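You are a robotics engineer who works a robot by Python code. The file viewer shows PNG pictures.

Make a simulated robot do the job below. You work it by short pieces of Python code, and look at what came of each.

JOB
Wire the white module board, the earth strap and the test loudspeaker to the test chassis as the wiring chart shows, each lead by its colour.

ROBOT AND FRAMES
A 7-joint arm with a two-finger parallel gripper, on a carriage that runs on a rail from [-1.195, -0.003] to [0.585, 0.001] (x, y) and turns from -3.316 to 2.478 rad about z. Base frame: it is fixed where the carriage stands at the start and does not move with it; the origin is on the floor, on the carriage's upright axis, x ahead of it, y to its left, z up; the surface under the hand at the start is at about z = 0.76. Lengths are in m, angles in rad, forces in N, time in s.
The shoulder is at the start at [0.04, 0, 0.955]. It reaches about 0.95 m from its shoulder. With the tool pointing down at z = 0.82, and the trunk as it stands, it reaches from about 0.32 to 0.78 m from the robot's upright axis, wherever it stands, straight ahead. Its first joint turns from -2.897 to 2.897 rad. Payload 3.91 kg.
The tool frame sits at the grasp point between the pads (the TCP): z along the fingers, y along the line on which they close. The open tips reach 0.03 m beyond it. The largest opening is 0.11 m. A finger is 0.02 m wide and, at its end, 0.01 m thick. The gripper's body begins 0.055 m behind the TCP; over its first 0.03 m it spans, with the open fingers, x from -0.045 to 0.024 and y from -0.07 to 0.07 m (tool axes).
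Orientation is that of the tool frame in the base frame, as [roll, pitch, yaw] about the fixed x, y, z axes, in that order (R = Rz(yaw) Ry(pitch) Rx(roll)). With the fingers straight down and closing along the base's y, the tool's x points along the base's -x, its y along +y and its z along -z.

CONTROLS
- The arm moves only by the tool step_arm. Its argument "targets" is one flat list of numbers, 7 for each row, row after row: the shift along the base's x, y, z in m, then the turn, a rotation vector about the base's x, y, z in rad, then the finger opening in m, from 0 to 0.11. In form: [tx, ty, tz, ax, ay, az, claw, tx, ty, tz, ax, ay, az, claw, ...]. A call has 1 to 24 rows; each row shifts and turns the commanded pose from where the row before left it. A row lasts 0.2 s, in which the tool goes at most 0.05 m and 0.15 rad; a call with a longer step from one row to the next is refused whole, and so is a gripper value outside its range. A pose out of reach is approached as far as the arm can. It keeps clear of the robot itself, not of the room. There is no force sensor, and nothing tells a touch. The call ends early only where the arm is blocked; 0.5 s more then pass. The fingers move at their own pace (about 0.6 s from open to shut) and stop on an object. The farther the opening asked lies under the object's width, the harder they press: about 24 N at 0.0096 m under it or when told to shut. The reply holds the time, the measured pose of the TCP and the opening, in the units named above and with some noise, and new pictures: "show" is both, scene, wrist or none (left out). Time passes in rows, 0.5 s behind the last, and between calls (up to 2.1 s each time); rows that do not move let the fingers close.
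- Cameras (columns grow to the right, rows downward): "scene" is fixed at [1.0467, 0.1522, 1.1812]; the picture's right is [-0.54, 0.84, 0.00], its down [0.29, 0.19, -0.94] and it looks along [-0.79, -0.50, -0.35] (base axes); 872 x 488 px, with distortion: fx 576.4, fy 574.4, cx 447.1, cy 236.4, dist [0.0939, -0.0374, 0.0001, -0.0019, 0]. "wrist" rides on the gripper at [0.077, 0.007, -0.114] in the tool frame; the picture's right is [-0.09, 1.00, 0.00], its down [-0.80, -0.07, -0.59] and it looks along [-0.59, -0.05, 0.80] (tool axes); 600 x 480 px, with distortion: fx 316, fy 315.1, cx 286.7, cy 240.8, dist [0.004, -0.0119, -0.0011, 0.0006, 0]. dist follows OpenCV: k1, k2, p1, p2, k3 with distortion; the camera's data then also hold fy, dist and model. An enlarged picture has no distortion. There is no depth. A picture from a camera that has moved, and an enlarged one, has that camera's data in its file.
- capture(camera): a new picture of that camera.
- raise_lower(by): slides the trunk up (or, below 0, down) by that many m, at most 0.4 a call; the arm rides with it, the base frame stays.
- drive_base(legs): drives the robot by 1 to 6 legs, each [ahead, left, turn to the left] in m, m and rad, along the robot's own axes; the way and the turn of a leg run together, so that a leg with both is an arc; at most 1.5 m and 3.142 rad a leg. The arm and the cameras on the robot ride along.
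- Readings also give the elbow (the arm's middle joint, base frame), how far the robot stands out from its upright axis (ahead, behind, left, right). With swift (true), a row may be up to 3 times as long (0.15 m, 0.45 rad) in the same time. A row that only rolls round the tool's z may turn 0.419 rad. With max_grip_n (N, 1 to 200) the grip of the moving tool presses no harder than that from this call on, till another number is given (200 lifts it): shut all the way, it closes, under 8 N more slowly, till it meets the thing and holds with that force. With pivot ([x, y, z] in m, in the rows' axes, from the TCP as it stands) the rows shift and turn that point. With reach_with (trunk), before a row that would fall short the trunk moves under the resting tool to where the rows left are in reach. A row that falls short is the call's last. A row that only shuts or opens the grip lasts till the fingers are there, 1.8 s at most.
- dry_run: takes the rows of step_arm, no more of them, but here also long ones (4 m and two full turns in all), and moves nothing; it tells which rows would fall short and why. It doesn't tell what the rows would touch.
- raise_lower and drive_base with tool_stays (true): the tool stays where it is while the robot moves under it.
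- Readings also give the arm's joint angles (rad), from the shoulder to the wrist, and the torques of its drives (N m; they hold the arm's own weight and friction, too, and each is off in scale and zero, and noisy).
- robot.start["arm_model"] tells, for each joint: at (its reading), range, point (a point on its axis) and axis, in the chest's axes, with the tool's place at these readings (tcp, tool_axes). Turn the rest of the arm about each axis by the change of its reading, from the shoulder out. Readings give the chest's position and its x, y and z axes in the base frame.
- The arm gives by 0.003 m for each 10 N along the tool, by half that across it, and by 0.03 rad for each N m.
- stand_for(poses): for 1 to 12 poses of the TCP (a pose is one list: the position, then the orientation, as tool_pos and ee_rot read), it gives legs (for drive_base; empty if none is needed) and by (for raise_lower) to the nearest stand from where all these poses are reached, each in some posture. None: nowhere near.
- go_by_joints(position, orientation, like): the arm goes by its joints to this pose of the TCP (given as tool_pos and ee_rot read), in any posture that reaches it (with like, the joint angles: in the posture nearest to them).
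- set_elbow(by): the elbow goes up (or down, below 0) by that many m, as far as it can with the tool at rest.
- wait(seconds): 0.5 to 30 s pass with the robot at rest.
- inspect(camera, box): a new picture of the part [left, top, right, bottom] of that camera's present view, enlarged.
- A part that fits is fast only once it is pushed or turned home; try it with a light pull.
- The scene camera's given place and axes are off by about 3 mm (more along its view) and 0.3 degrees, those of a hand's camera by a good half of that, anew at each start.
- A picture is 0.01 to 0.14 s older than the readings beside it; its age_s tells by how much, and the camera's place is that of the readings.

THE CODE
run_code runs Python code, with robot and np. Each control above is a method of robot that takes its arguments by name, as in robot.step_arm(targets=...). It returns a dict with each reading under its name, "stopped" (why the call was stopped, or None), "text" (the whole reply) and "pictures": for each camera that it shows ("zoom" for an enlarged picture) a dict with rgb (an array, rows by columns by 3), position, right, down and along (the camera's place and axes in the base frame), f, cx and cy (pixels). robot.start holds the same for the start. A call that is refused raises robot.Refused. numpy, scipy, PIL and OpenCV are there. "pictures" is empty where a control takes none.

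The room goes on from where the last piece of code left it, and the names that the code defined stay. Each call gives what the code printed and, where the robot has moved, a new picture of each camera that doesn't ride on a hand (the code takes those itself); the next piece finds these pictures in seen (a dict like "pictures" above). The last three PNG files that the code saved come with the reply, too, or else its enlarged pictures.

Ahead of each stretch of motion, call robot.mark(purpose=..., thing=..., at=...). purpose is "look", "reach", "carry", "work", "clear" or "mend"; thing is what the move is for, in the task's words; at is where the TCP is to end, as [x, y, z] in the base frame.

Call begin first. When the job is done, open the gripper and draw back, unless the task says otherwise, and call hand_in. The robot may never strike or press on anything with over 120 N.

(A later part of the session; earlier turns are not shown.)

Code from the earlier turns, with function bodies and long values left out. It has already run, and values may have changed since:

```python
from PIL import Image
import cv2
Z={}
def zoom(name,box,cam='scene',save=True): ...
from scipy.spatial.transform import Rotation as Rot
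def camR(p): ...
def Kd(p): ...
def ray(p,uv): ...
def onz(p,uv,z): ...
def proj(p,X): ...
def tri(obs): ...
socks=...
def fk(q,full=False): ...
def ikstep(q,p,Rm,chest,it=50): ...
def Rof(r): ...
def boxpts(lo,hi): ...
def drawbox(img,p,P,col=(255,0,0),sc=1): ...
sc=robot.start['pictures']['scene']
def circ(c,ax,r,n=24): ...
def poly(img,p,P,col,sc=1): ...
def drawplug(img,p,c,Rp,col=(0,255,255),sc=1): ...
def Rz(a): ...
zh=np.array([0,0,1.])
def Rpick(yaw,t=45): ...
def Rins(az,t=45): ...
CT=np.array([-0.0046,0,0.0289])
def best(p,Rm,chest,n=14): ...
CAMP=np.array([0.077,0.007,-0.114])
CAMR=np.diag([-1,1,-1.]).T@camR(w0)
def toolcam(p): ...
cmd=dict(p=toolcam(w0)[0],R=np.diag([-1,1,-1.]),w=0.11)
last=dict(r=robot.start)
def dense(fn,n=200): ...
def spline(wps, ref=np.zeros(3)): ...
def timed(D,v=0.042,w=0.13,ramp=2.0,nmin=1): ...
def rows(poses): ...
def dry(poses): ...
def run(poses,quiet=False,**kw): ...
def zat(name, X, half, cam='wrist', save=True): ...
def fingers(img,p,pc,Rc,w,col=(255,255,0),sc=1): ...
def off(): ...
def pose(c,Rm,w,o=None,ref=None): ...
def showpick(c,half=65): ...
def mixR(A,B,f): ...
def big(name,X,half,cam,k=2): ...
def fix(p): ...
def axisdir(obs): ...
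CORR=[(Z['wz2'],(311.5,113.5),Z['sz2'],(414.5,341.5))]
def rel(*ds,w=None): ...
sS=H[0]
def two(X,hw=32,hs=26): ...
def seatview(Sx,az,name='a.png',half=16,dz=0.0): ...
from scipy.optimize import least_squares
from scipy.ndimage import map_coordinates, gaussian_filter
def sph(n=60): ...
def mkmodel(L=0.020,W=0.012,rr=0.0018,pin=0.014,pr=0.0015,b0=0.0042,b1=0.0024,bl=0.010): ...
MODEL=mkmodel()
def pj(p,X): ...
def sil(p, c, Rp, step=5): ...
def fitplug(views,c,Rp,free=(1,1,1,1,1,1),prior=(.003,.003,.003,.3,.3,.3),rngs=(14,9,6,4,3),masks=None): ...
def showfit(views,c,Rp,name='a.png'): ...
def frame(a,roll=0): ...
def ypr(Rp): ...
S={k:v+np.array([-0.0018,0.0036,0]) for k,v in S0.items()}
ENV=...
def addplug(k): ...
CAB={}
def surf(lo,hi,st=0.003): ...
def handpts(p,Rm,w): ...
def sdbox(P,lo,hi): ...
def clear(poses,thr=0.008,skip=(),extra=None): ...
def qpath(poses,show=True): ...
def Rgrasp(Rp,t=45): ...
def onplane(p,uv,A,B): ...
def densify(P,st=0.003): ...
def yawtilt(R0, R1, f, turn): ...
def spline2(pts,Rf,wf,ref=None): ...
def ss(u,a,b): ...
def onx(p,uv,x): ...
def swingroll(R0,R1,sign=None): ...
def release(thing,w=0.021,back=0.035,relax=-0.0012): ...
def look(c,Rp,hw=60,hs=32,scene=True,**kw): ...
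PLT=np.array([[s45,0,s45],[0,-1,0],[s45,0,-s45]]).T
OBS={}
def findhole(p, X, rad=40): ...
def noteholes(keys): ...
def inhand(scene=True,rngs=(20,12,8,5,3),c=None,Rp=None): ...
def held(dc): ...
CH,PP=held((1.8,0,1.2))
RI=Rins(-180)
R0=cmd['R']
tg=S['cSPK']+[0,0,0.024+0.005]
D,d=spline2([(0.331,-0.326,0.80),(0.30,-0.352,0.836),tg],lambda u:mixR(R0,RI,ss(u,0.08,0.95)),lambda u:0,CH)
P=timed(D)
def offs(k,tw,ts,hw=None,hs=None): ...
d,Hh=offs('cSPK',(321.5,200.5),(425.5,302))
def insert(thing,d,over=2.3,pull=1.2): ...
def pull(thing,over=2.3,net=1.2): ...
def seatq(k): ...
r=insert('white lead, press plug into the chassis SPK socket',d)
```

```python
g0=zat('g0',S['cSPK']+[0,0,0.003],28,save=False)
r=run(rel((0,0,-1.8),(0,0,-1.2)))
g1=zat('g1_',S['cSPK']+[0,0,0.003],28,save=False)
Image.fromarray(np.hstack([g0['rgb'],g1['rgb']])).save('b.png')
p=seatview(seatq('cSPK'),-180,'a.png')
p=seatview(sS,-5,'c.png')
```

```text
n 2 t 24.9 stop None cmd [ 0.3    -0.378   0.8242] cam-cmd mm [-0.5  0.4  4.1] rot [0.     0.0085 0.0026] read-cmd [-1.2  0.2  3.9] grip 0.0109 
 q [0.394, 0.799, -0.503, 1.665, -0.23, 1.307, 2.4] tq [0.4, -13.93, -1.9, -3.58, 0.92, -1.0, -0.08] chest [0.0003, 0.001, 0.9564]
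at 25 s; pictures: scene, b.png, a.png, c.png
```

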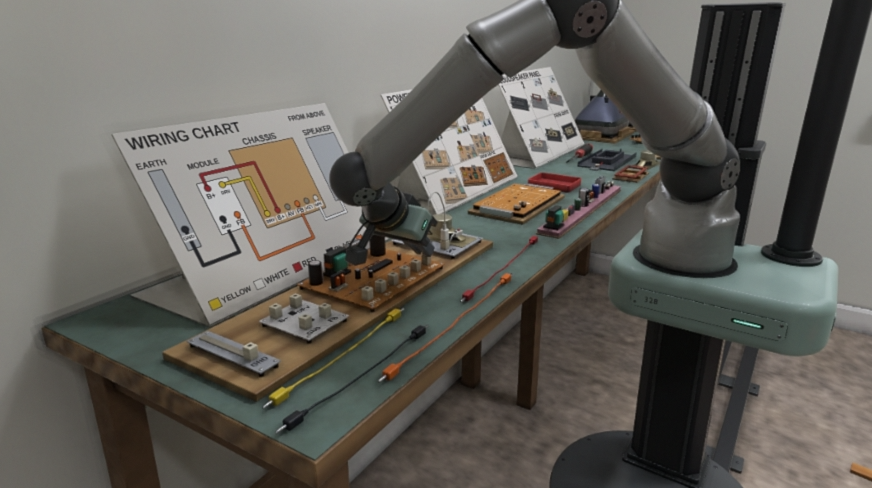

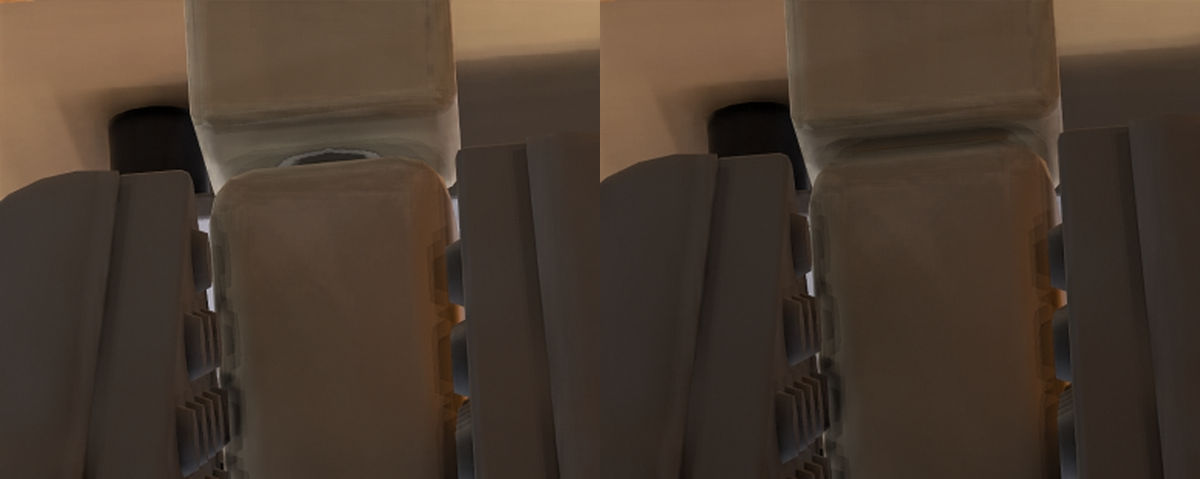

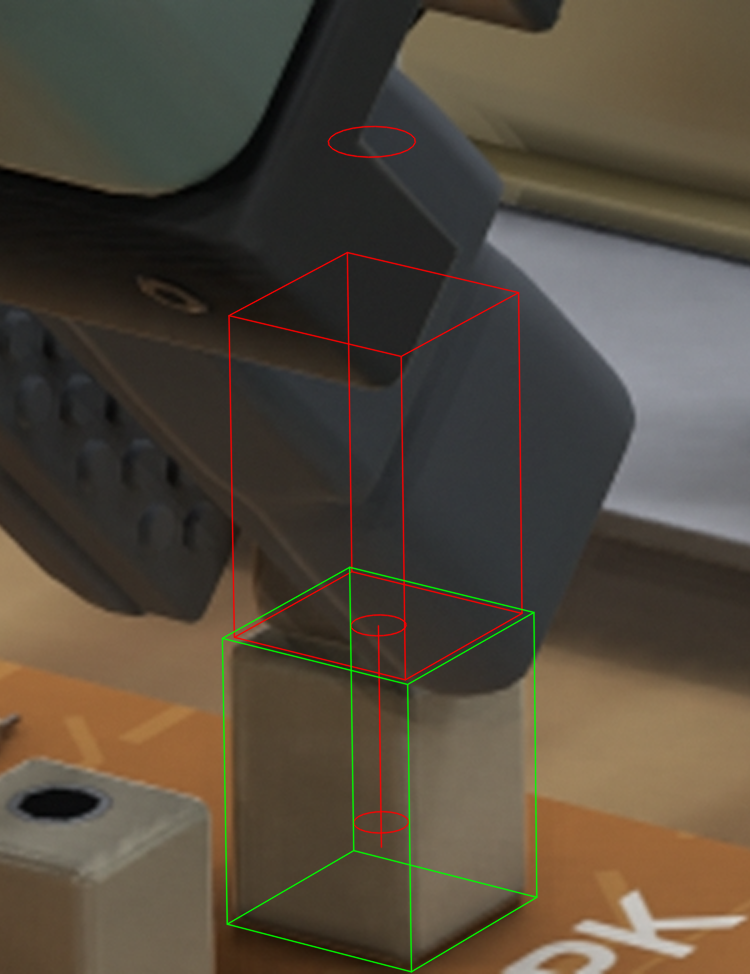

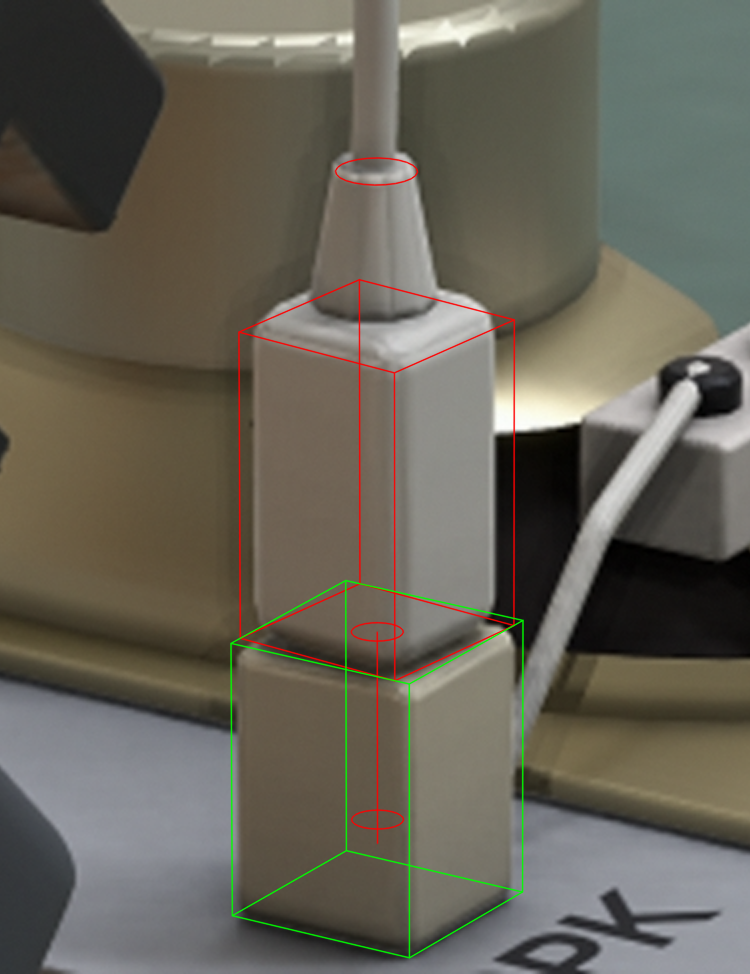

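```python
r=pull('white lead, light pull on the plug in the chassis SPK socket',4.2,1.0)
g2=zat('g2_',S['cSPK']+[0,0,0.003],28,save=False)
Image.fromarray(np.hstack([g1['rgb'],g2['rgb']])).save('b.png')
addplug('cSPK')
zat('s15',np.array([0.25,-0.38,0.85]),90,'scene')
# plugs still on the bench
def flatfit(p,tip,boot,z=0.766):
    A=onz(p,tip,z);B=onz(p,boot,z);a=(A-B)/np.linalg.norm(A-B);return (A+B)/2-0.002*a,frame(a)
PP0={'Y+':flatfit(fix(Z['s6']),(218,222),(452,62)),'Y-':flatfit(fix(Z['s11']),(495,157),(222,349)),'K+':flatfit(fix(Z['s6']),(320,424),(577,248)),'K-':flatfit(fix(Z['s5']),(667,293),(483,419)),
'O+':flatfit(fix(Z['s3']),(645,206),(753,121)),'O-':flatfit(fix(Z['s4']),(528,292),(468,339)),'R+':flatfit(fix(Z['s4']),(252,439),(325,380)),'R-':flatfit(fix(Z['s4']),(669,90),(623,128))}
for k,v in PP0.items():print(k,v[0],ypr(v[1]))
```

```text
n 2 t 25.5 stop None cmd [ 0.3    -0.378   0.8294] cam-cmd mm [-0.5  1.  -1. ] rot [0.0012 0.0028 0.003 ] read-cmd [-1.4  0.3 -1.1] grip 0.0109 
 q [0.394, 0.794, -0.503, 1.67, -0.229, 1.302, 2.398] tq [0.73, -19.82, -3.55, -4.78, -0.27, 0.27, -0.17] chest [0.0006, 0.0006, 0.956]
Y+ [ 0.6639 -0.3196  0.766 ] [0.8 0.  0. ]
Y- [ 0.4344 -0.3271  0.766 ] [-178.2    0.     0. ]
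K+ [ 0.6859 -0.2733  0.766 ] [-2.3  0.   0. ]
K- [ 0.4562 -0.2673  0.766 ] [177.9   0.    0. ]
O+ [ 0.5555 -0.2393  0.766 ] [0.2 0.  0. ]
O- [ 0.2263 -0.2456  0.766 ] [-179.7    0.     0. ]
R+ [ 0.3162 -0.2678  0.766 ] [2.2 0.  0. ]
R- [ 0.0303 -0.2834  0.766 ] [-177.2    0.     0. ]
at 26 s; pictures: scene, b.png, s15.png
```

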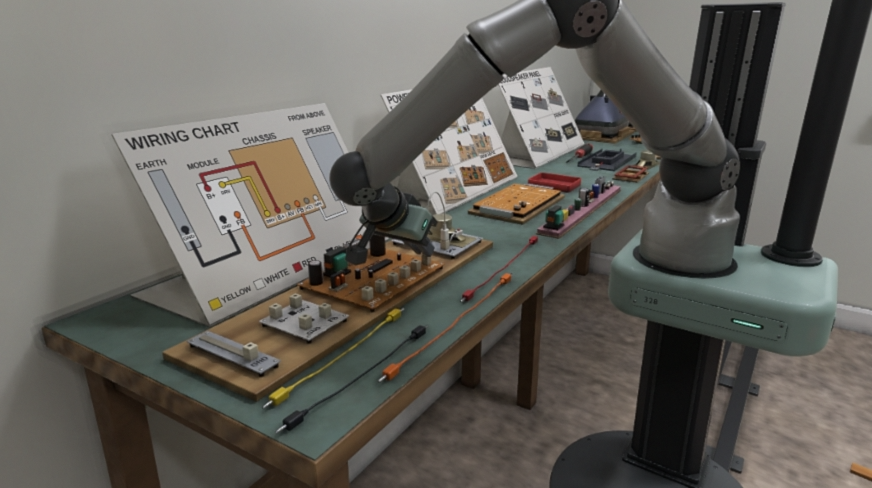

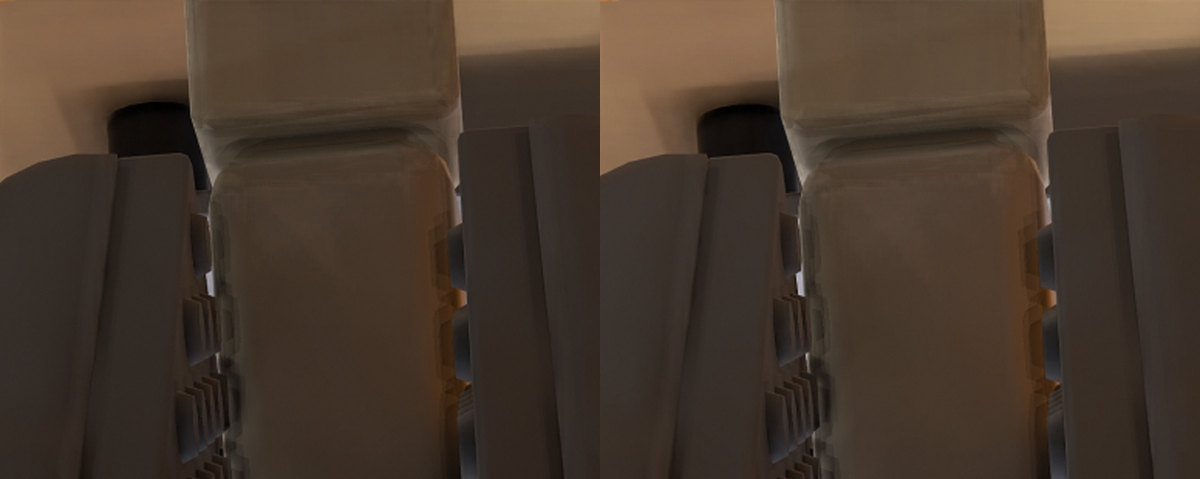

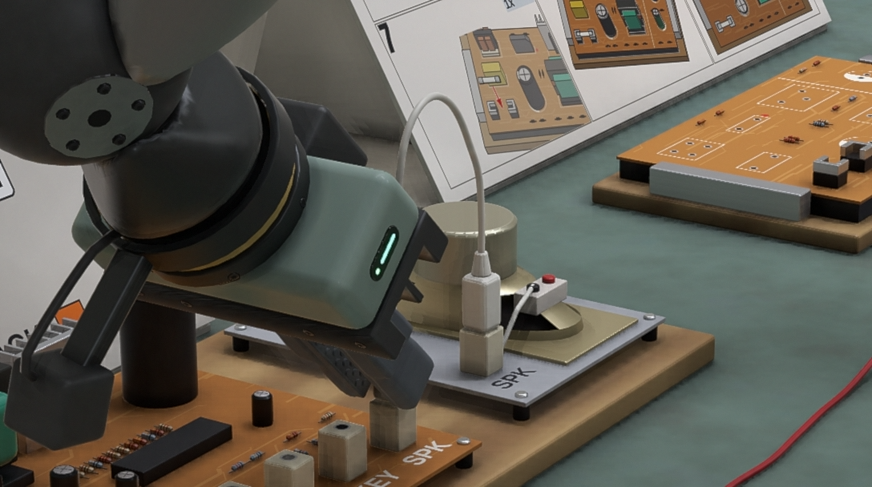

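```python
def mkarch(a,b,L):
    A=S[a]+[0,0,.03];B=S[b]+[0,0,.03]
    for h in np.arange(0.02,0.25,0.002):
        t=np.linspace(0,1,120)[:,None];C=(1-t)**3*A+3*(1-t)**2*t*(A+h*zh)+3*(1-t)*t*t*(B+h*zh)+t**3*B
        if np.linalg.norm(np.diff(C,axis=0),axis=1).sum()>L:return C
CAB['white']=mkarch('sSPK','cSPK',0.189);print(CAB['white'][:,2].max())
r=release('white lead, right plug',relax=-0.001)
OFF=np.array([-0.0005,0.0008,-0.001])
RG=Rpick(181);F=swingroll(cmd['R'],RG,-1)
D,d=spline2([(0.345,-0.35,0.85),(0.405,-0.322,0.825),(0.413,-0.3195,0.79)],lambda u:F(ss(u,0,0.85)),lambda u:0.022)
P=timed(D,w=0.143);print(len(P));clear(P);Q=qpath(P);r=dry(P)
p=seatview(seatq('cSPK'),-180,'a.png')
```

```text
0.905880691048129
n 4 t 26.7 stop None cmd [ 0.3248 -0.378   0.8532] cam-cmd mm [ 0.  -1.  -1.4] rot [0.0011 0.0003 0.0046] read-cmd [-0.4 -0.3  0.5] grip 0.0212 
 q [0.379, 0.789, -0.503, 1.588, -0.216, 1.391, 2.388] tq [0.85, -19.37, -3.62, -5.12, -0.35, 0.38, -0.1] chest [0.0006, 0.0006, 0.9562]
swing 1 roll -181
25
near: {}
q end [ 0.71  0.92  0.28  1.36 -0.55  1.64 -0.29] min [ 0.38  0.74 -0.49  1.36 -0.55  1.4  -0.29] max [ 0.71  0.92  0.28  1.58 -0.22  1.67  2.36] maxstep 0.12 err 0.0
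every row is in reach
at 27 s; pictures: scene, a.png
```

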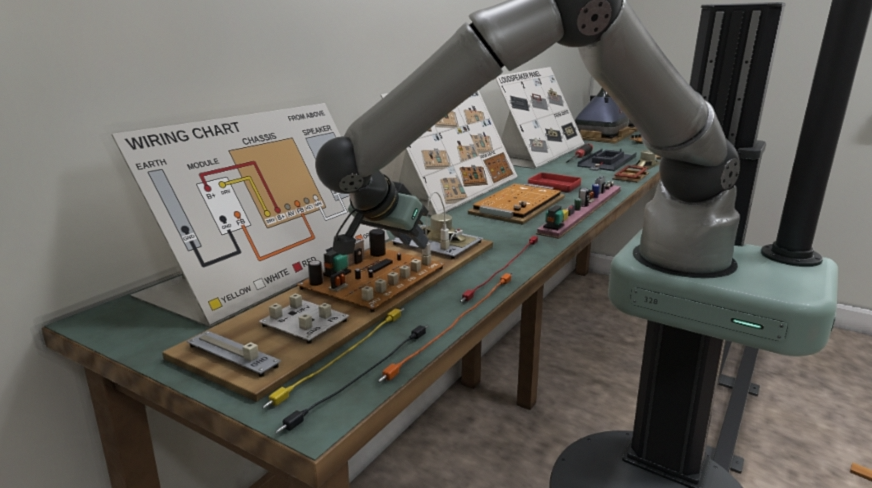

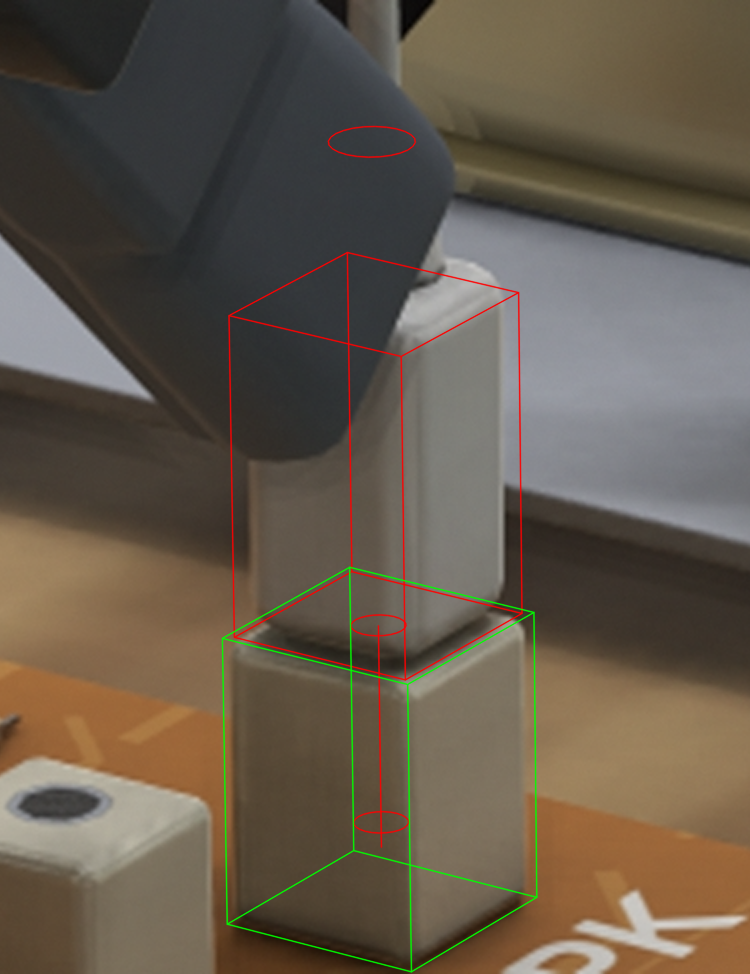

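```python
def timed(D,v=0.044,w=0.148,ramp=1.6,nmin=1):
    c=[0]
    for a,b in zip(D[:-1],D[1:]):
        c.append(c[-1]+max(np.linalg.norm(b[0]-a[0])/v,Rot.from_matrix(b[1]@a[1].T).magnitude()/w,1e-9))
    c=np.array(c);n=max(nmin,int(np.ceil(c[-1])))
    while True:
        k=np.arange(n)+0.5;sp=np.minimum(1,np.minimum(k,n-k)/max(ramp,1e-6));st=sp/sp.sum()*c[-1]
        if st.max()<=1.0:break
        n+=1
    idx=np.interp(np.cumsum(st),c,np.arange(len(D)));out=[]
    for f in idx:
        i=min(int(f),len(D)-2);g=f-i;a,b=D[i],D[i+1]
        Rm=(Rot.from_rotvec(g*Rot.from_matrix(b[1]@a[1].T).as_rotvec())).as_matrix()@a[1]
        out.append((a[0]+g*(b[0]-a[0]),Rm,a[2]+g*(b[2]-a[2])))
    return out
D,d=spline2([(0.345,-0.35,0.85),(0.405,-0.322,0.825),(0.413,-0.3195,0.79)],lambda u:F(ss(u,0,0.92)),lambda u:0.022)
P=timed(D);print(len(P));clear(P)
cY,RY=PP0['Y-']
robot.mark(purpose='reach',thing='yellow lead, left plug',at=[float(x) for x in cY-RG@CT])
r=run(P)
def lookflat(c,Rp,hw=62):
    V=[zat('wz',c,hw,'wrist',save=False)]
    c,Rp,e=fitplug(V,c,Rp,prior=(.005,.005,.00005,.002,.002,.3),rngs=(30,20,12,8,5,3));showfit(V,c,Rp);pc,Rc=toolcam(V[0])
    print('plug',c,ypr(Rp),'err',round(e,2),'minus CT mm',((c-pc-Rc@CT)*1e3).round(1));return c,Rp
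cY,RY=lookflat(cY,RY)
Image.fromarray(last['w']['rgb']).save('b.png')
p=seatview(seatq('cSPK'),-180,'c.png')
```

```text
24
near: {}
n 24 t 31.9 stop None cmd [ 0.4307 -0.32    0.8147] cam-cmd mm [ 0.3  1.6 -2.2] rot [ 0.0007  0.0022 -0.0007] read-cmd [-0.6  1.7 -1.1] grip 0.0218 
 q [0.7, 0.92, 0.272, 1.367, -0.539, 1.642, -0.288] tq [0.04, -22.66, 1.09, -5.39, -0.15, 0.52, -0.05] chest [0.0001, 0.0001, 0.9546]
plug [ 0.434 -0.327  0.766] [-178.    0.    0.] err 0.73 minus CT mm [ 20.3  -8.3 -22.8]
at 32 s; pictures: scene, a.png, b.png, c.png
```

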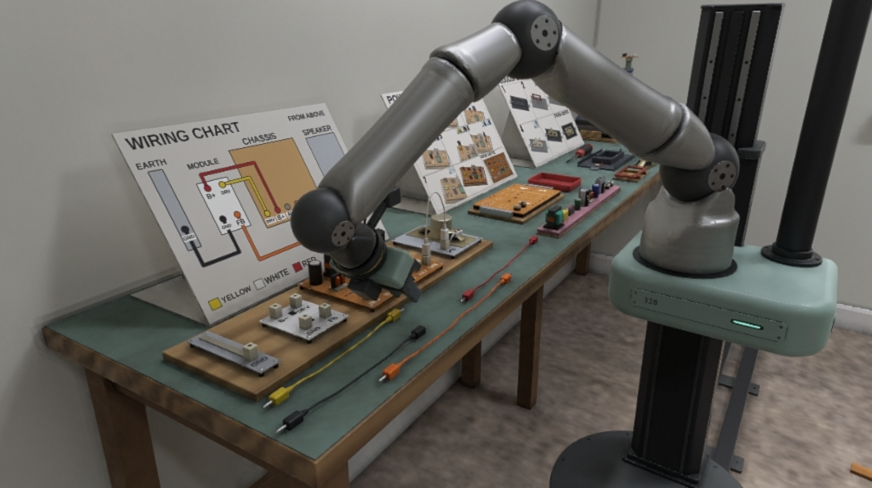

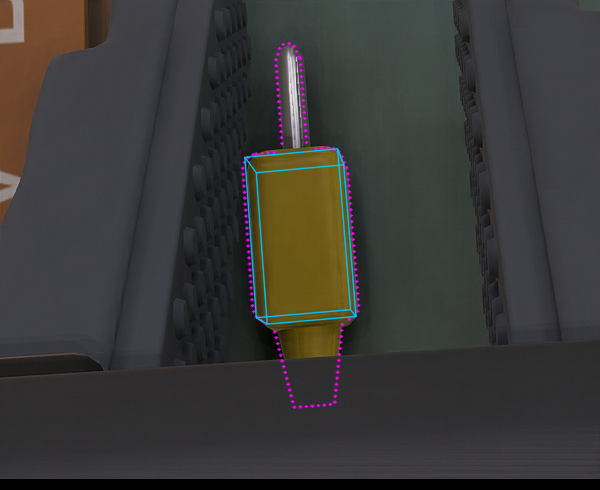

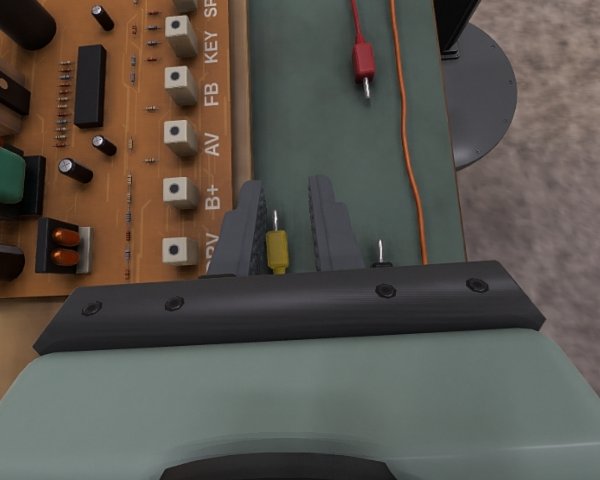

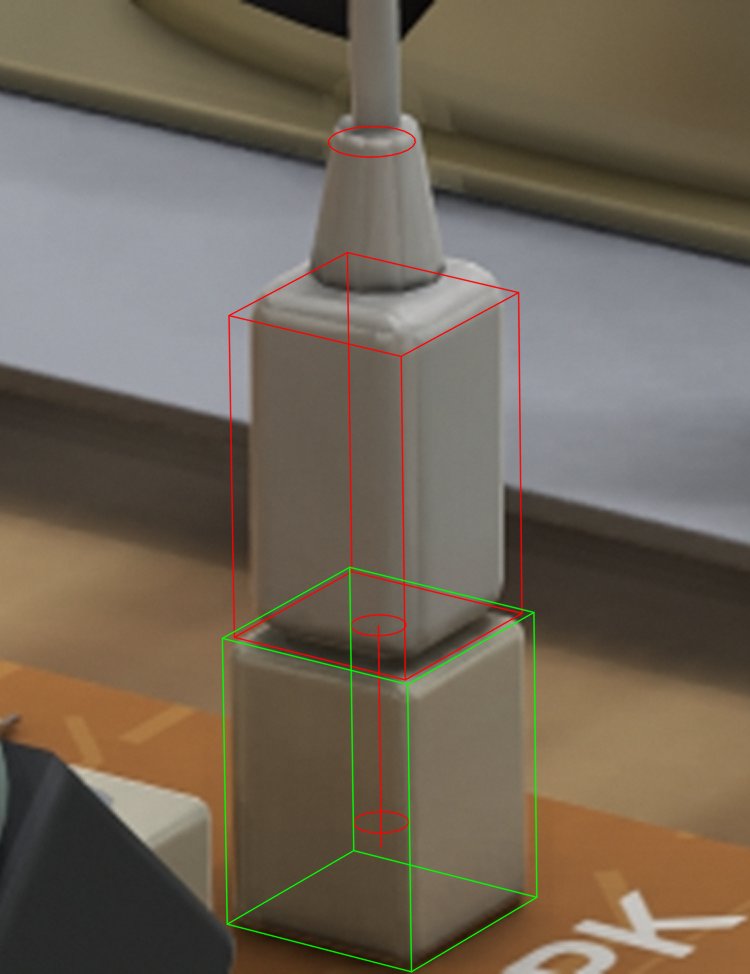

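```python
p=zat('e',np.array([0.385,-0.343,0.765]),30,'wrist',save=False);img=p['rgb'].copy()
for y,z,col in [(-0.3425,0.76,(255,0,0)),(-0.3425,0.772,(0,255,255))]: poly(img,p,np.array([[0.37,y,z],[0.40,y,z]]),col)
Image.fromarray(img).save('e.png')
g=cv2.cvtColor(p['rgb'],cv2.COLOR_RGB2LAB)[200:240,:,1].mean(0);xe=int(np.argmin(np.gradient(gaussian_filter(g,2))))
edge=onz(p,(xe,220),0.76);print('wood edge',edge)
noteholes(['cDRV','cB','cAV','cFB','cKEY'])
V=[zat('red2',PP0['R+'][0],50,'wrist',save=False)];f=fitplug(V,*PP0['R+'],prior=(.005,.005,.00005,.002,.002,.3),rngs=(30,20,12,8,5,3));print('R+',f[0],ypr(f[1]),f[2])
if abs(edge[1]+0.3422)<0.0012:
    r=run(rel((-0.8,-1,-9),(-1,0,-8),(0,0,-3.3),(0,0,0),(0,5,0),(0,5.3,0),(0,0,0),(0,-6,0),(2.5,-3,-0.3),(9,0,-1),(8,0,-0.7),(2.6,0,-0.2)))
    cY,RY=lookflat(cY+[0,0.0065,0],frame(np.array([-1,0.08,0])))
    zat('sz',cY+[0.005,0,0.008],40,'scene')
```

```text
wood edge [ 0.3808 -0.3542  0.76  ]
cDRV [ 0.436  -0.3743  0.7994] [0.4 1.2 0. ]
cB [ 0.4051 -0.3744  0.7994] [1.2 1.1 0. ]
cAV [ 0.3742 -0.3744  0.7994] [2.  1.1 0. ]
cFB [ 0.3432 -0.3745  0.7994] [2.7 1.  0. ]
cKEY [ 0.3122 -0.3746  0.7994] [ 2.1  1.6 -0.1]
R+ [ 0.3206 -0.2689  0.766 ] [ 2. -0.  0.] 1.2119887548568022
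at 32 s; pictures: e.png, c.png
```

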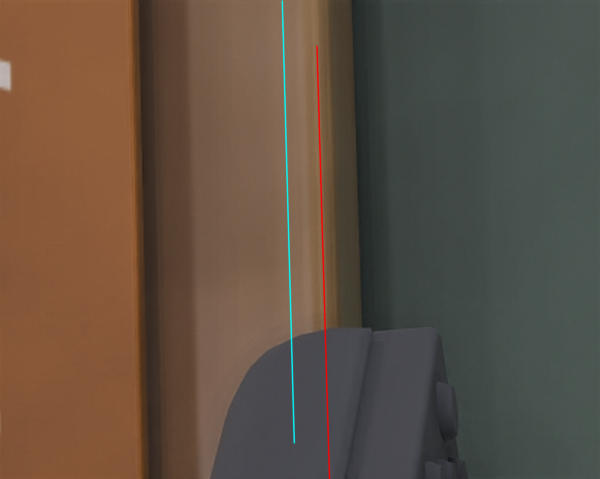

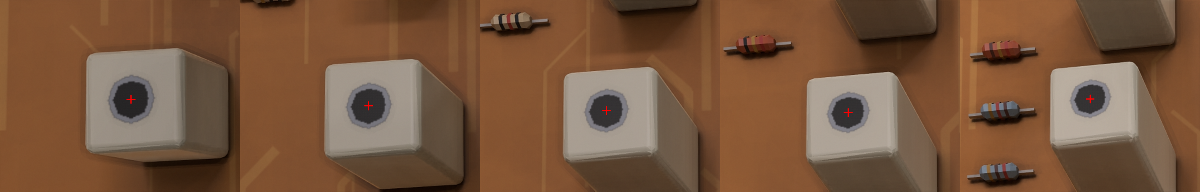

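```python
zat('sz',np.array([0.425,-0.322,0.778]),36,'scene')
p=fix(Z['sz']);pc,Rc=toolcam(last['w'])
img=cv2.resize(p['rgb'],None,fx=2,fy=2,interpolation=cv2.INTER_CUBIC)
drawplug(img,p,cY,RY,(255,0,0),2);fingers(img,p,pc,Rc,0.022,sc=2);Image.fromarray(img).save('a.png')
# bundle adjustment
strip=lambda p:{a:b for a,b in p.items() if a not in('rgb','_L','_R')}
BO=[]
for k,(n,uv) in socks.items(): BO.append((k,'s',strip(Z[n]),uv))
for k,l in OBS.items():
    for p,u in l: BO.append((k,'w',strip(p),u))
BO+= [('sSPK','w',strip(Z['w2']),(388,380)),('sSPK','w',strip(CORR[0][0]),CORR[0][1]),('sSPK','s',strip(CORR[0][2]),CORR[0][3]),('cSPK','w',strip(CORR[1][0]),CORR[1][1]),('cSPK','s',strip(CORR[1][2]),CORR[1][3])]
BO+=[('sc1','s',strip(Z['s4']),(209,183)),('sc1','w',strip(Z['w2']),(440,391)),('sc2','s',strip(Z['s10']),(193,174)),('sc2','w',strip(Z['w3']),(84,437)),('sc2','w',strip(Z['w4']),(19,343)),('sc3','s',strip(Z['s4']),(51,30)),('sc3','w',strip(Z['w2']),(79,136)),('sc4','s',strip(Z['s2']),(323,177)),('sc4','w',strip(Z['w2']),(76,421))]
BO+=[('Wt','w',strip(Z['w4']),(293,79)),('Wt','w',strip(Z['w3']),(349,85)),('Wt','s',strip(Z['s10']),(563,251)),('Wb','w',strip(Z['w4']),(327,402)),('Wb','w',strip(Z['w3']),(286,441)),('Wb','s',strip(Z['s10']),(423,364))]
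for nm,key,sn in [('Y','Y-','s11'),('R','R+','s4')]:
    for vn,kind in [(sn,'s'),({'Y':'yel','R':'red'}[nm],'w'),({'Y':'wz','R':'red2'}[nm],'w')]:
        v=Z[vn] if kind=='w' else fix(Z[vn])
        f=fitplug([v],*PP0[key],prior=(.005,.005,.00005,.002,.002,.05),rngs=(30,20,12,8,5,3));print(nm,vn,f[0],round(f[2],2))
        BO.append((nm+'c',kind,strip(Z[vn]),proj(v,f[0])))
def bundle(BO):
    names=sorted({b[0] for b in BO});views=sorted({tuple(b[2]['position']) for b in BO if b[1]=='w'})
    grp=lambda n:0 if n in socks else (1 if n.startswith('sc') else 2)
    z0=np.array([0.7994,0.7815,0.766])
    X0=np.array([onz(*[(b[2],b[3]) for b in BO if b[0]==n][0],z0[grp(n)])[:2] for n in names])
    def unpack(x): return x[:6],x[6:12],x[12:15],x[15:15+2*len(names)].reshape(-1,2),x[15+2*len(names):].reshape(-1,6)
    def res(x,raw=False):
        a,b,z,XY,Vv=unpack(x);o=[]
        for n,kind,p,u in BO:
            Rc_=camR(p);pos=np.array(p['position'],float);X=np.r_[XY[names.index(n)],z[grp(n)]]
            if kind=='s': pos=pos+Rc_@a[:3];Rc_=Rc_@Rot.from_rotvec(a[3:]).as_matrix()
            else:
                v=Vv[views.index(tuple(p['position']))];pos=pos+Rc_@b[:3]+v[:3];Rc_=Rot.from_rotvec(v[3:]).as_matrix()@Rc_@Rot.from_rotvec(b[3:]).as_matrix()
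            Xc=(X-pos)@Rc_;o.append((Xc[:2]-Xc[2]*(np.array(u)-[p['cx'],p['cy']])/p['f'])/(0.00015 if n in socks else 0.0004))
        if raw:return o
        return np.r_[np.ravel(o),a/[.003,.003,.005,.005,.005,.005],b/[.0018,.0018,.003,.003,.003,.003],np.ravel(Vv/([.0006]*3+[.0015]*3))]
    x0=np.r_[np.zeros(12),z0,X0.ravel(),np.zeros(6*len(views))]
    s=least_squares(res,x0,x_scale=1e-3,loss='soft_l1',f_scale=2);a,b,z,XY,Vv=unpack(s.x)
    sd=np.sqrt(np.diag(np.linalg.inv(s.jac.T@s.jac)))
    print('scene',a*1e3,'\nwrist',b*1e3,'sd',sd[6:12]*1e3,'\nz',z,'sd',sd[12:15]*1e3,'cost',s.cost,len(BO));print((Vv*1e3).round(1))
    return a,b,z,{n:np.r_[XY[i],z[grp(n)]] for i,n in enumerate(names)}
ba=bundle(BO)
for k,v in ba[3].items():print(k,v)
```

```text
Y s11 [ 0.4345 -0.3271  0.766 ] 0.67
Y yel [ 0.4326 -0.327   0.766 ] 1.9
Y wz [ 0.434 -0.327  0.766] 0.81
R s4 [ 0.3177 -0.2678  0.766 ] 1.03
R red [ 0.3182 -0.2688  0.766 ] 1.04
R red2 [ 0.3206 -0.2689  0.766 ] 1.2
scene [ 2.5617  2.0372  0.3546  1.7337  1.4557 -1.4011] 
wrist [-0.1281 -0.1915 -3.5226 -1.2858 -1.4324 -1.859 ] sd [0.5219 0.5701 0.8665 2.0636 1.9578 1.9537] 
z [0.7988 0.7812 0.7655] sd [0.5971 0.6524 0.66  ] cost 16.4101116979146 47
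[[ 0.   0.1 -0.4 -0.2  0.   0.5]
 [-0.  -0.3 -0.  -0.2  0.  -0.3]
 [-0.4  0.2  0.   0.2  0.4 -0.2]
 [-0.  -1.  -0.1 -0.6  0.3 -0.2]
 [ 0.1  0.7 -0.1  0.3 -0.2 -0.6]
 [ 0.4  0.   0.7  0.1 -0.3  0.1]]
Rc [ 0.3179 -0.2681  0.7655]
Wb [ 0.117  -0.3266  0.7655]
Wt [ 0.0724 -0.3302  0.7655]
Yc [ 0.4345 -0.3274  0.7655]
cAV [ 0.3725 -0.3768  0.7988]
cB [ 0.4044 -0.3766  0.7988]
cDRV [ 0.4365 -0.3765  0.7988]
cFB [ 0.3405 -0.3768  0.7988]
cKEY [ 0.3088 -0.377   0.7988]
cSPK [ 0.2766 -0.3773  0.7988]
eGND [ 0.6416 -0.3922  0.7988]
mB [ 0.5507 -0.4488  0.7988]
mDRV [ 0.5126 -0.449   0.7988]
mFB [ 0.5128 -0.3911  0.7988]
mGND [ 0.5505 -0.3906  0.7988]
sSPK [ 0.1966 -0.3901  0.7988]
sc1 [ 0.2109 -0.3629  0.7812]
sc2 [ 0.1105 -0.3634  0.7812]
sc3 [ 0.1105 -0.4976  0.7812]
sc4 [ 0.211  -0.4972  0.7812]
at 32 s; pictures: sz.png, a.png
```

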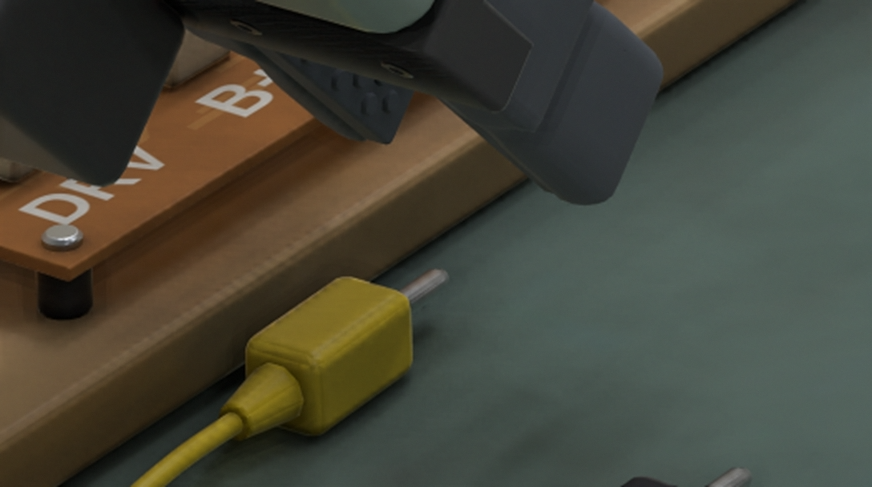

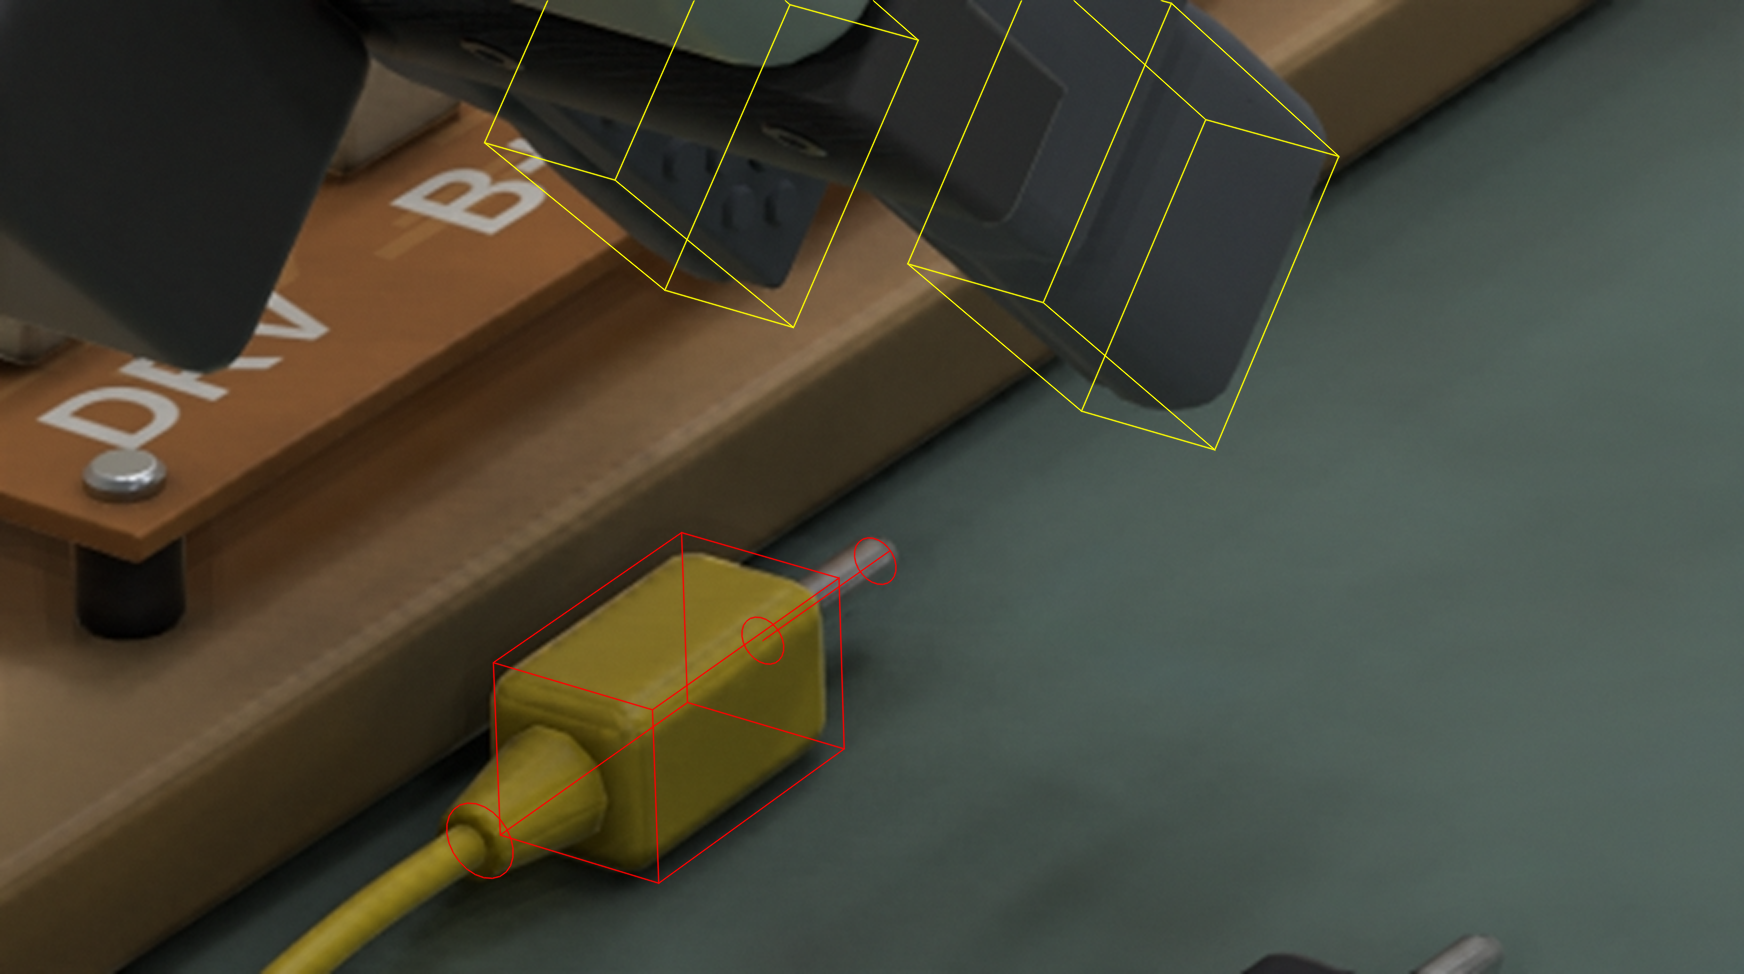

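```python
def fix(p):
    if p.get('fixed'):return p
    q={k:v for k,v in p.items() if k not in('_R','_L')};Rc_=camR(p);pos=np.array(p['position'],float)
    a=ba[0] if np.allclose(pos,sc['position']) else ba[1]
    q['raw']={k:p[k] for k in('position','right','down','along')};q['fixed']=True
    q['position']=pos+Rc_@a[:3];Rn=Rc_@Rot.from_rotvec(a[3:]).as_matrix();q['right'],q['down'],q['along']=Rn.T;return q
def toolcam(p):
    p=p.get('raw',p);Rm=camR(p)@CAMR.T;return np.array(p['position'])-Rm@CAMP,Rm
def zat(name,X,half,cam='wrist',save=True):
    p=fix(last['w'] if cam=='wrist' else sc);u=proj(p,X);asp=0.8 if cam=='wrist' else 488/872
    Wd,Ht=(600,480) if cam=='wrist' else (872,488)
    hx,hy=half,half*asp;u=np.clip(u,[hx,hy],[Wd-hx,Ht-hy])
    Z[name]=fix(zoom(name,[int(round(x)) for x in (u[0]-hx,u[1]-hy,u[0]+hx,u[1]+hy)],cam,save));return Z[name]
ZS,ZP=0.7988,0.7655
for k in socks: S[k]=ba[3][k].copy();ENV[k]=(tuple(S[k]-[.0065,.0065,.018]),tuple(S[k]+[.0065,.0065,0]))
addplug('sSPK');addplug('cSPK');CAB['white']=mkarch('sSPK','cSPK',0.189)
def two(X,hw=36,hs=26):
    a=zat('wz',X,hw,'wrist',save=False);Image.fromarray(a['rgb']).save('a.png')
    b=zat('sz',X+[0,0,0.004],hs,'scene',save=False);Image.fromarray(b['rgb']).save('b.png')
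def seatview(k,az,name='a.png'):
    Sx=S[k];p=zat('sq',Sx+[0,0,0.009],29,'scene',save=False)
    img=cv2.resize(p['rgb'],None,fx=2,fy=2,interpolation=cv2.INTER_CUBIC)
    drawplug(img,p,Sx+[0,0,0.010],Rins(az)@PLT,(255,0,0),2)
    drawbox(img,p,boxpts((-.0065,-.0065,-.018),(.0065,.0065,0))+Sx,(0,255,0),2)
    Image.fromarray(img[:,500:1250]).save(name);return p
def look(c,Rp,hw=60,hs=32,scene=True,**kw):
    V=[zat('wz',c,hw,'wrist',save=False)]
    if scene: V.append(zat('sz',c,hs,'scene',save=False))
    c,Rp,e=fitplug(V,c,Rp,**kw);showfit(V,c,Rp);pc,Rc=toolcam(V[0])
    print('plug',c,ypr(Rp),'err',round(e,2),'in tool mm',((Rc.T@(c-pc)-CT)*1e3).round(1),'rel ypr',ypr((Rc@PLT).T@Rp));return c,Rp
def flatfit(p,tip,boot,z=ZP):
    A=onz(p,tip,z);B=onz(p,boot,z);a=(A-B)/np.linalg.norm(A-B);return (A+B)/2-0.002*a,frame(a)
PP0={'Y+':flatfit(fix(Z['s6']),(218,222),(452,62)),'Y-':flatfit(fix(Z['s11']),(495,157),(222,349)),'K+':flatfit(fix(Z['s6']),(320,424),(577,248)),'K-':flatfit(fix(Z['s5']),(667,293),(483,419)),
'O+':flatfit(fix(Z['s3']),(645,206),(753,121)),'O-':flatfit(fix(Z['s4']),(528,292),(468,339)),'R+':flatfit(fix(Z['s4']),(252,439),(325,380)),'R-':flatfit(fix(Z['s4']),(669,90),(623,128))}
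cY,RY=lookflat(np.array([0.4345,-0.3274,ZP]),RY)
p=fix(Z['e']);print('edge',onz(p,(357,220),ZP-0.006),onz(p,(353,20),ZP-0.006),onz(p,(361,320),ZP-0.006))
pc,Rc=toolcam(last['w']);print('CT now',pc+Rc@CT)
print('scene edge',onz(fix(Z['s11']),(0,427),ZP-.006),onz(fix(Z['s11']),(648,0),ZP-.006))
p=zat('f',pc+Rc@np.array([0,0,0.025]),62,'wrist',save=False);img=cv2.resize(p['rgb'],None,fx=2,fy=2,interpolation=cv2.INTER_CUBIC)
fingers(img,p,pc,Rc,0.022,sc=2);drawplug(img,p,cY,RY,(255,0,0),2);Image.fromarray(img).save('b.png')
```

```text
plug [ 0.4339 -0.3275  0.7655] [-177.5    0.     0. ] err 0.54 minus CT mm [ 20.2  -8.8 -23.3]
edge [ 0.3808 -0.3412  0.7595] [ 0.3672 -0.3411  0.7595] [ 0.3875 -0.3411  0.7595]
CT now [ 0.4137 -0.3187  0.7888]
scene edge [ 0.47   -0.3415  0.7595] [ 0.3639 -0.3424  0.7595]
at 32 s; pictures: a.png, b.png
```

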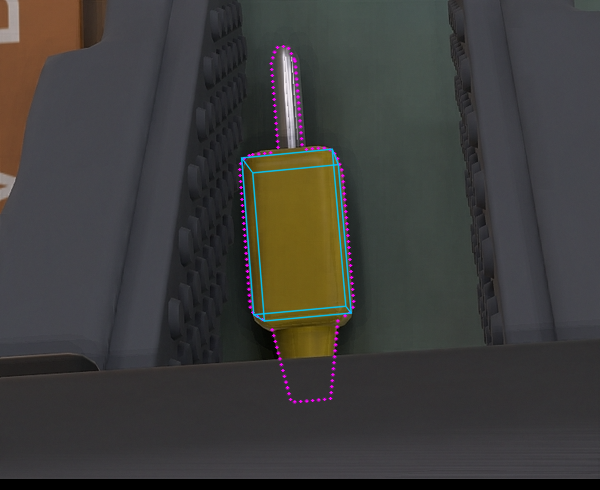

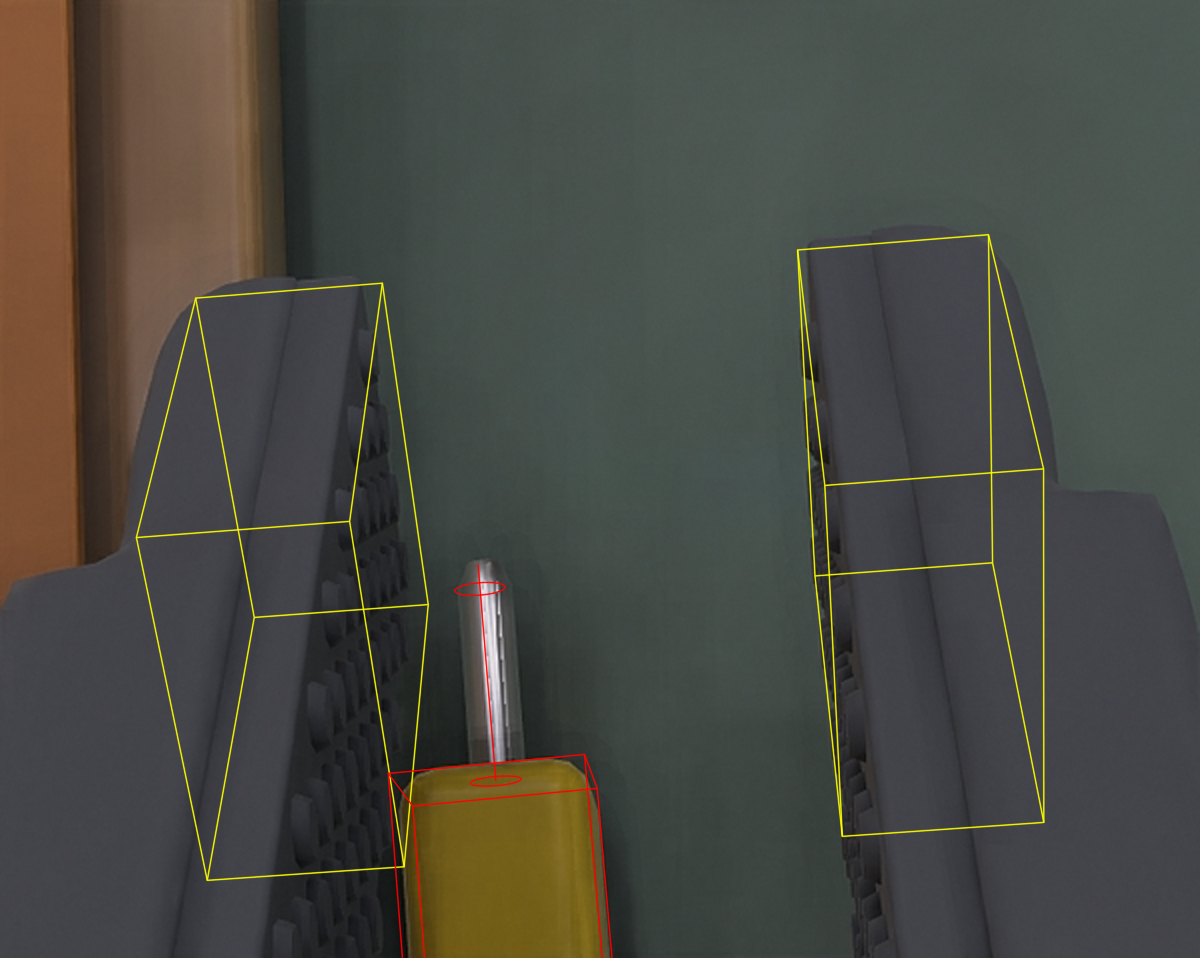

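```python
r=run(rel((-1,0,-9),(-0.9,0,-8.5),(0,0,-3.5),(0,5,0),(0,5.3,0),(0,0.3,0),(0,-6.5,0),(2.5,-3,-0.3),(9,0,-1),(8,0,-0.7),(2.6,0,-0.3)))
cY,RY=lookflat(cY+[0,0.0075,0],frame(np.array([-1,0.08,0])))
zat('sz',cY+[0.005,0,0.008],40,'scene')
```

```text
n 11 t 34.3 stop None cmd [ 0.4509 -0.3189  0.7914] cam-cmd mm [-0.5  0.6 -0.9] rot [0.     0.0007 0.0002] read-cmd [-1.7  0.9 -1.8] grip 0.0218 
 q [0.677, 0.998, 0.279, 1.281, -0.548, 1.655, -0.274] tq [0.45, -23.29, 0.86, -5.12, -0.11, 0.5, -0.12] chest [0.0001, 0.0001, 0.9545]
plug [ 0.4358 -0.3216  0.7655] [167.6   0.    0. ] err 0.6 minus CT mm [ 2.6 -3.  -1.3]
at 34 s; pictures: scene, a.png, sz.png
```

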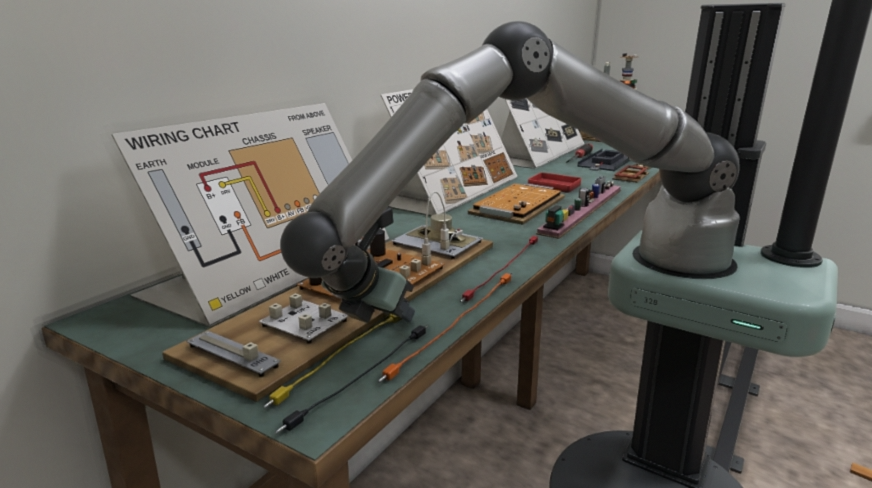

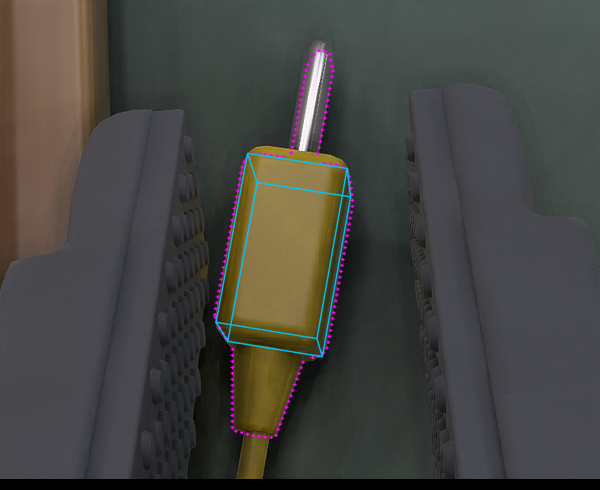

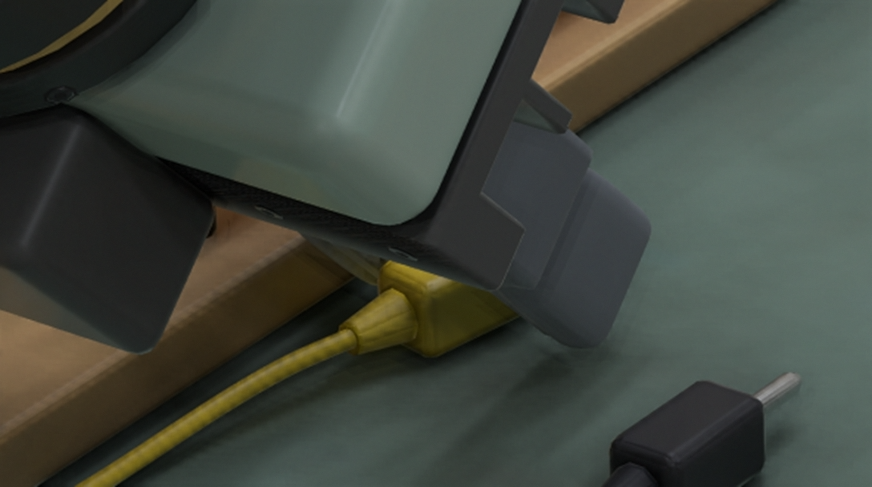

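```python
P=rel((2.8,-0.4,-1.0));P+=[(P[-1][0],cmd['R'],0.0)]
r=run(P)
c,Rp=inhand(scene=False)
zat('sz',cY+[0.005,0,0.008],40,'scene')
```

```text
n 2 t 35.0 stop None cmd [ 0.4537 -0.3193  0.7904] cam-cmd mm [-0.3  0.2 -0.1] rot [-0.0006 -0.0016 -0.0017] read-cmd [-1.1  0.4 -0.8] grip 0.011 
 q [0.674, 1.005, 0.278, 1.265, -0.548, 1.662, -0.276] tq [-0.57, -23.08, 1.61, -4.82, 0.09, 0.47, -0.13] chest [0.0, 0.0001, 0.9545]
plug [ 0.4339 -0.3199  0.7677] [-176.8    8.3    2.2] err 1.23 in tool mm [ 2.5 -0.5  0.9] rel ypr [2.3 8.2 2.2]
at 35 s; pictures: scene, a.png, sz.png
```

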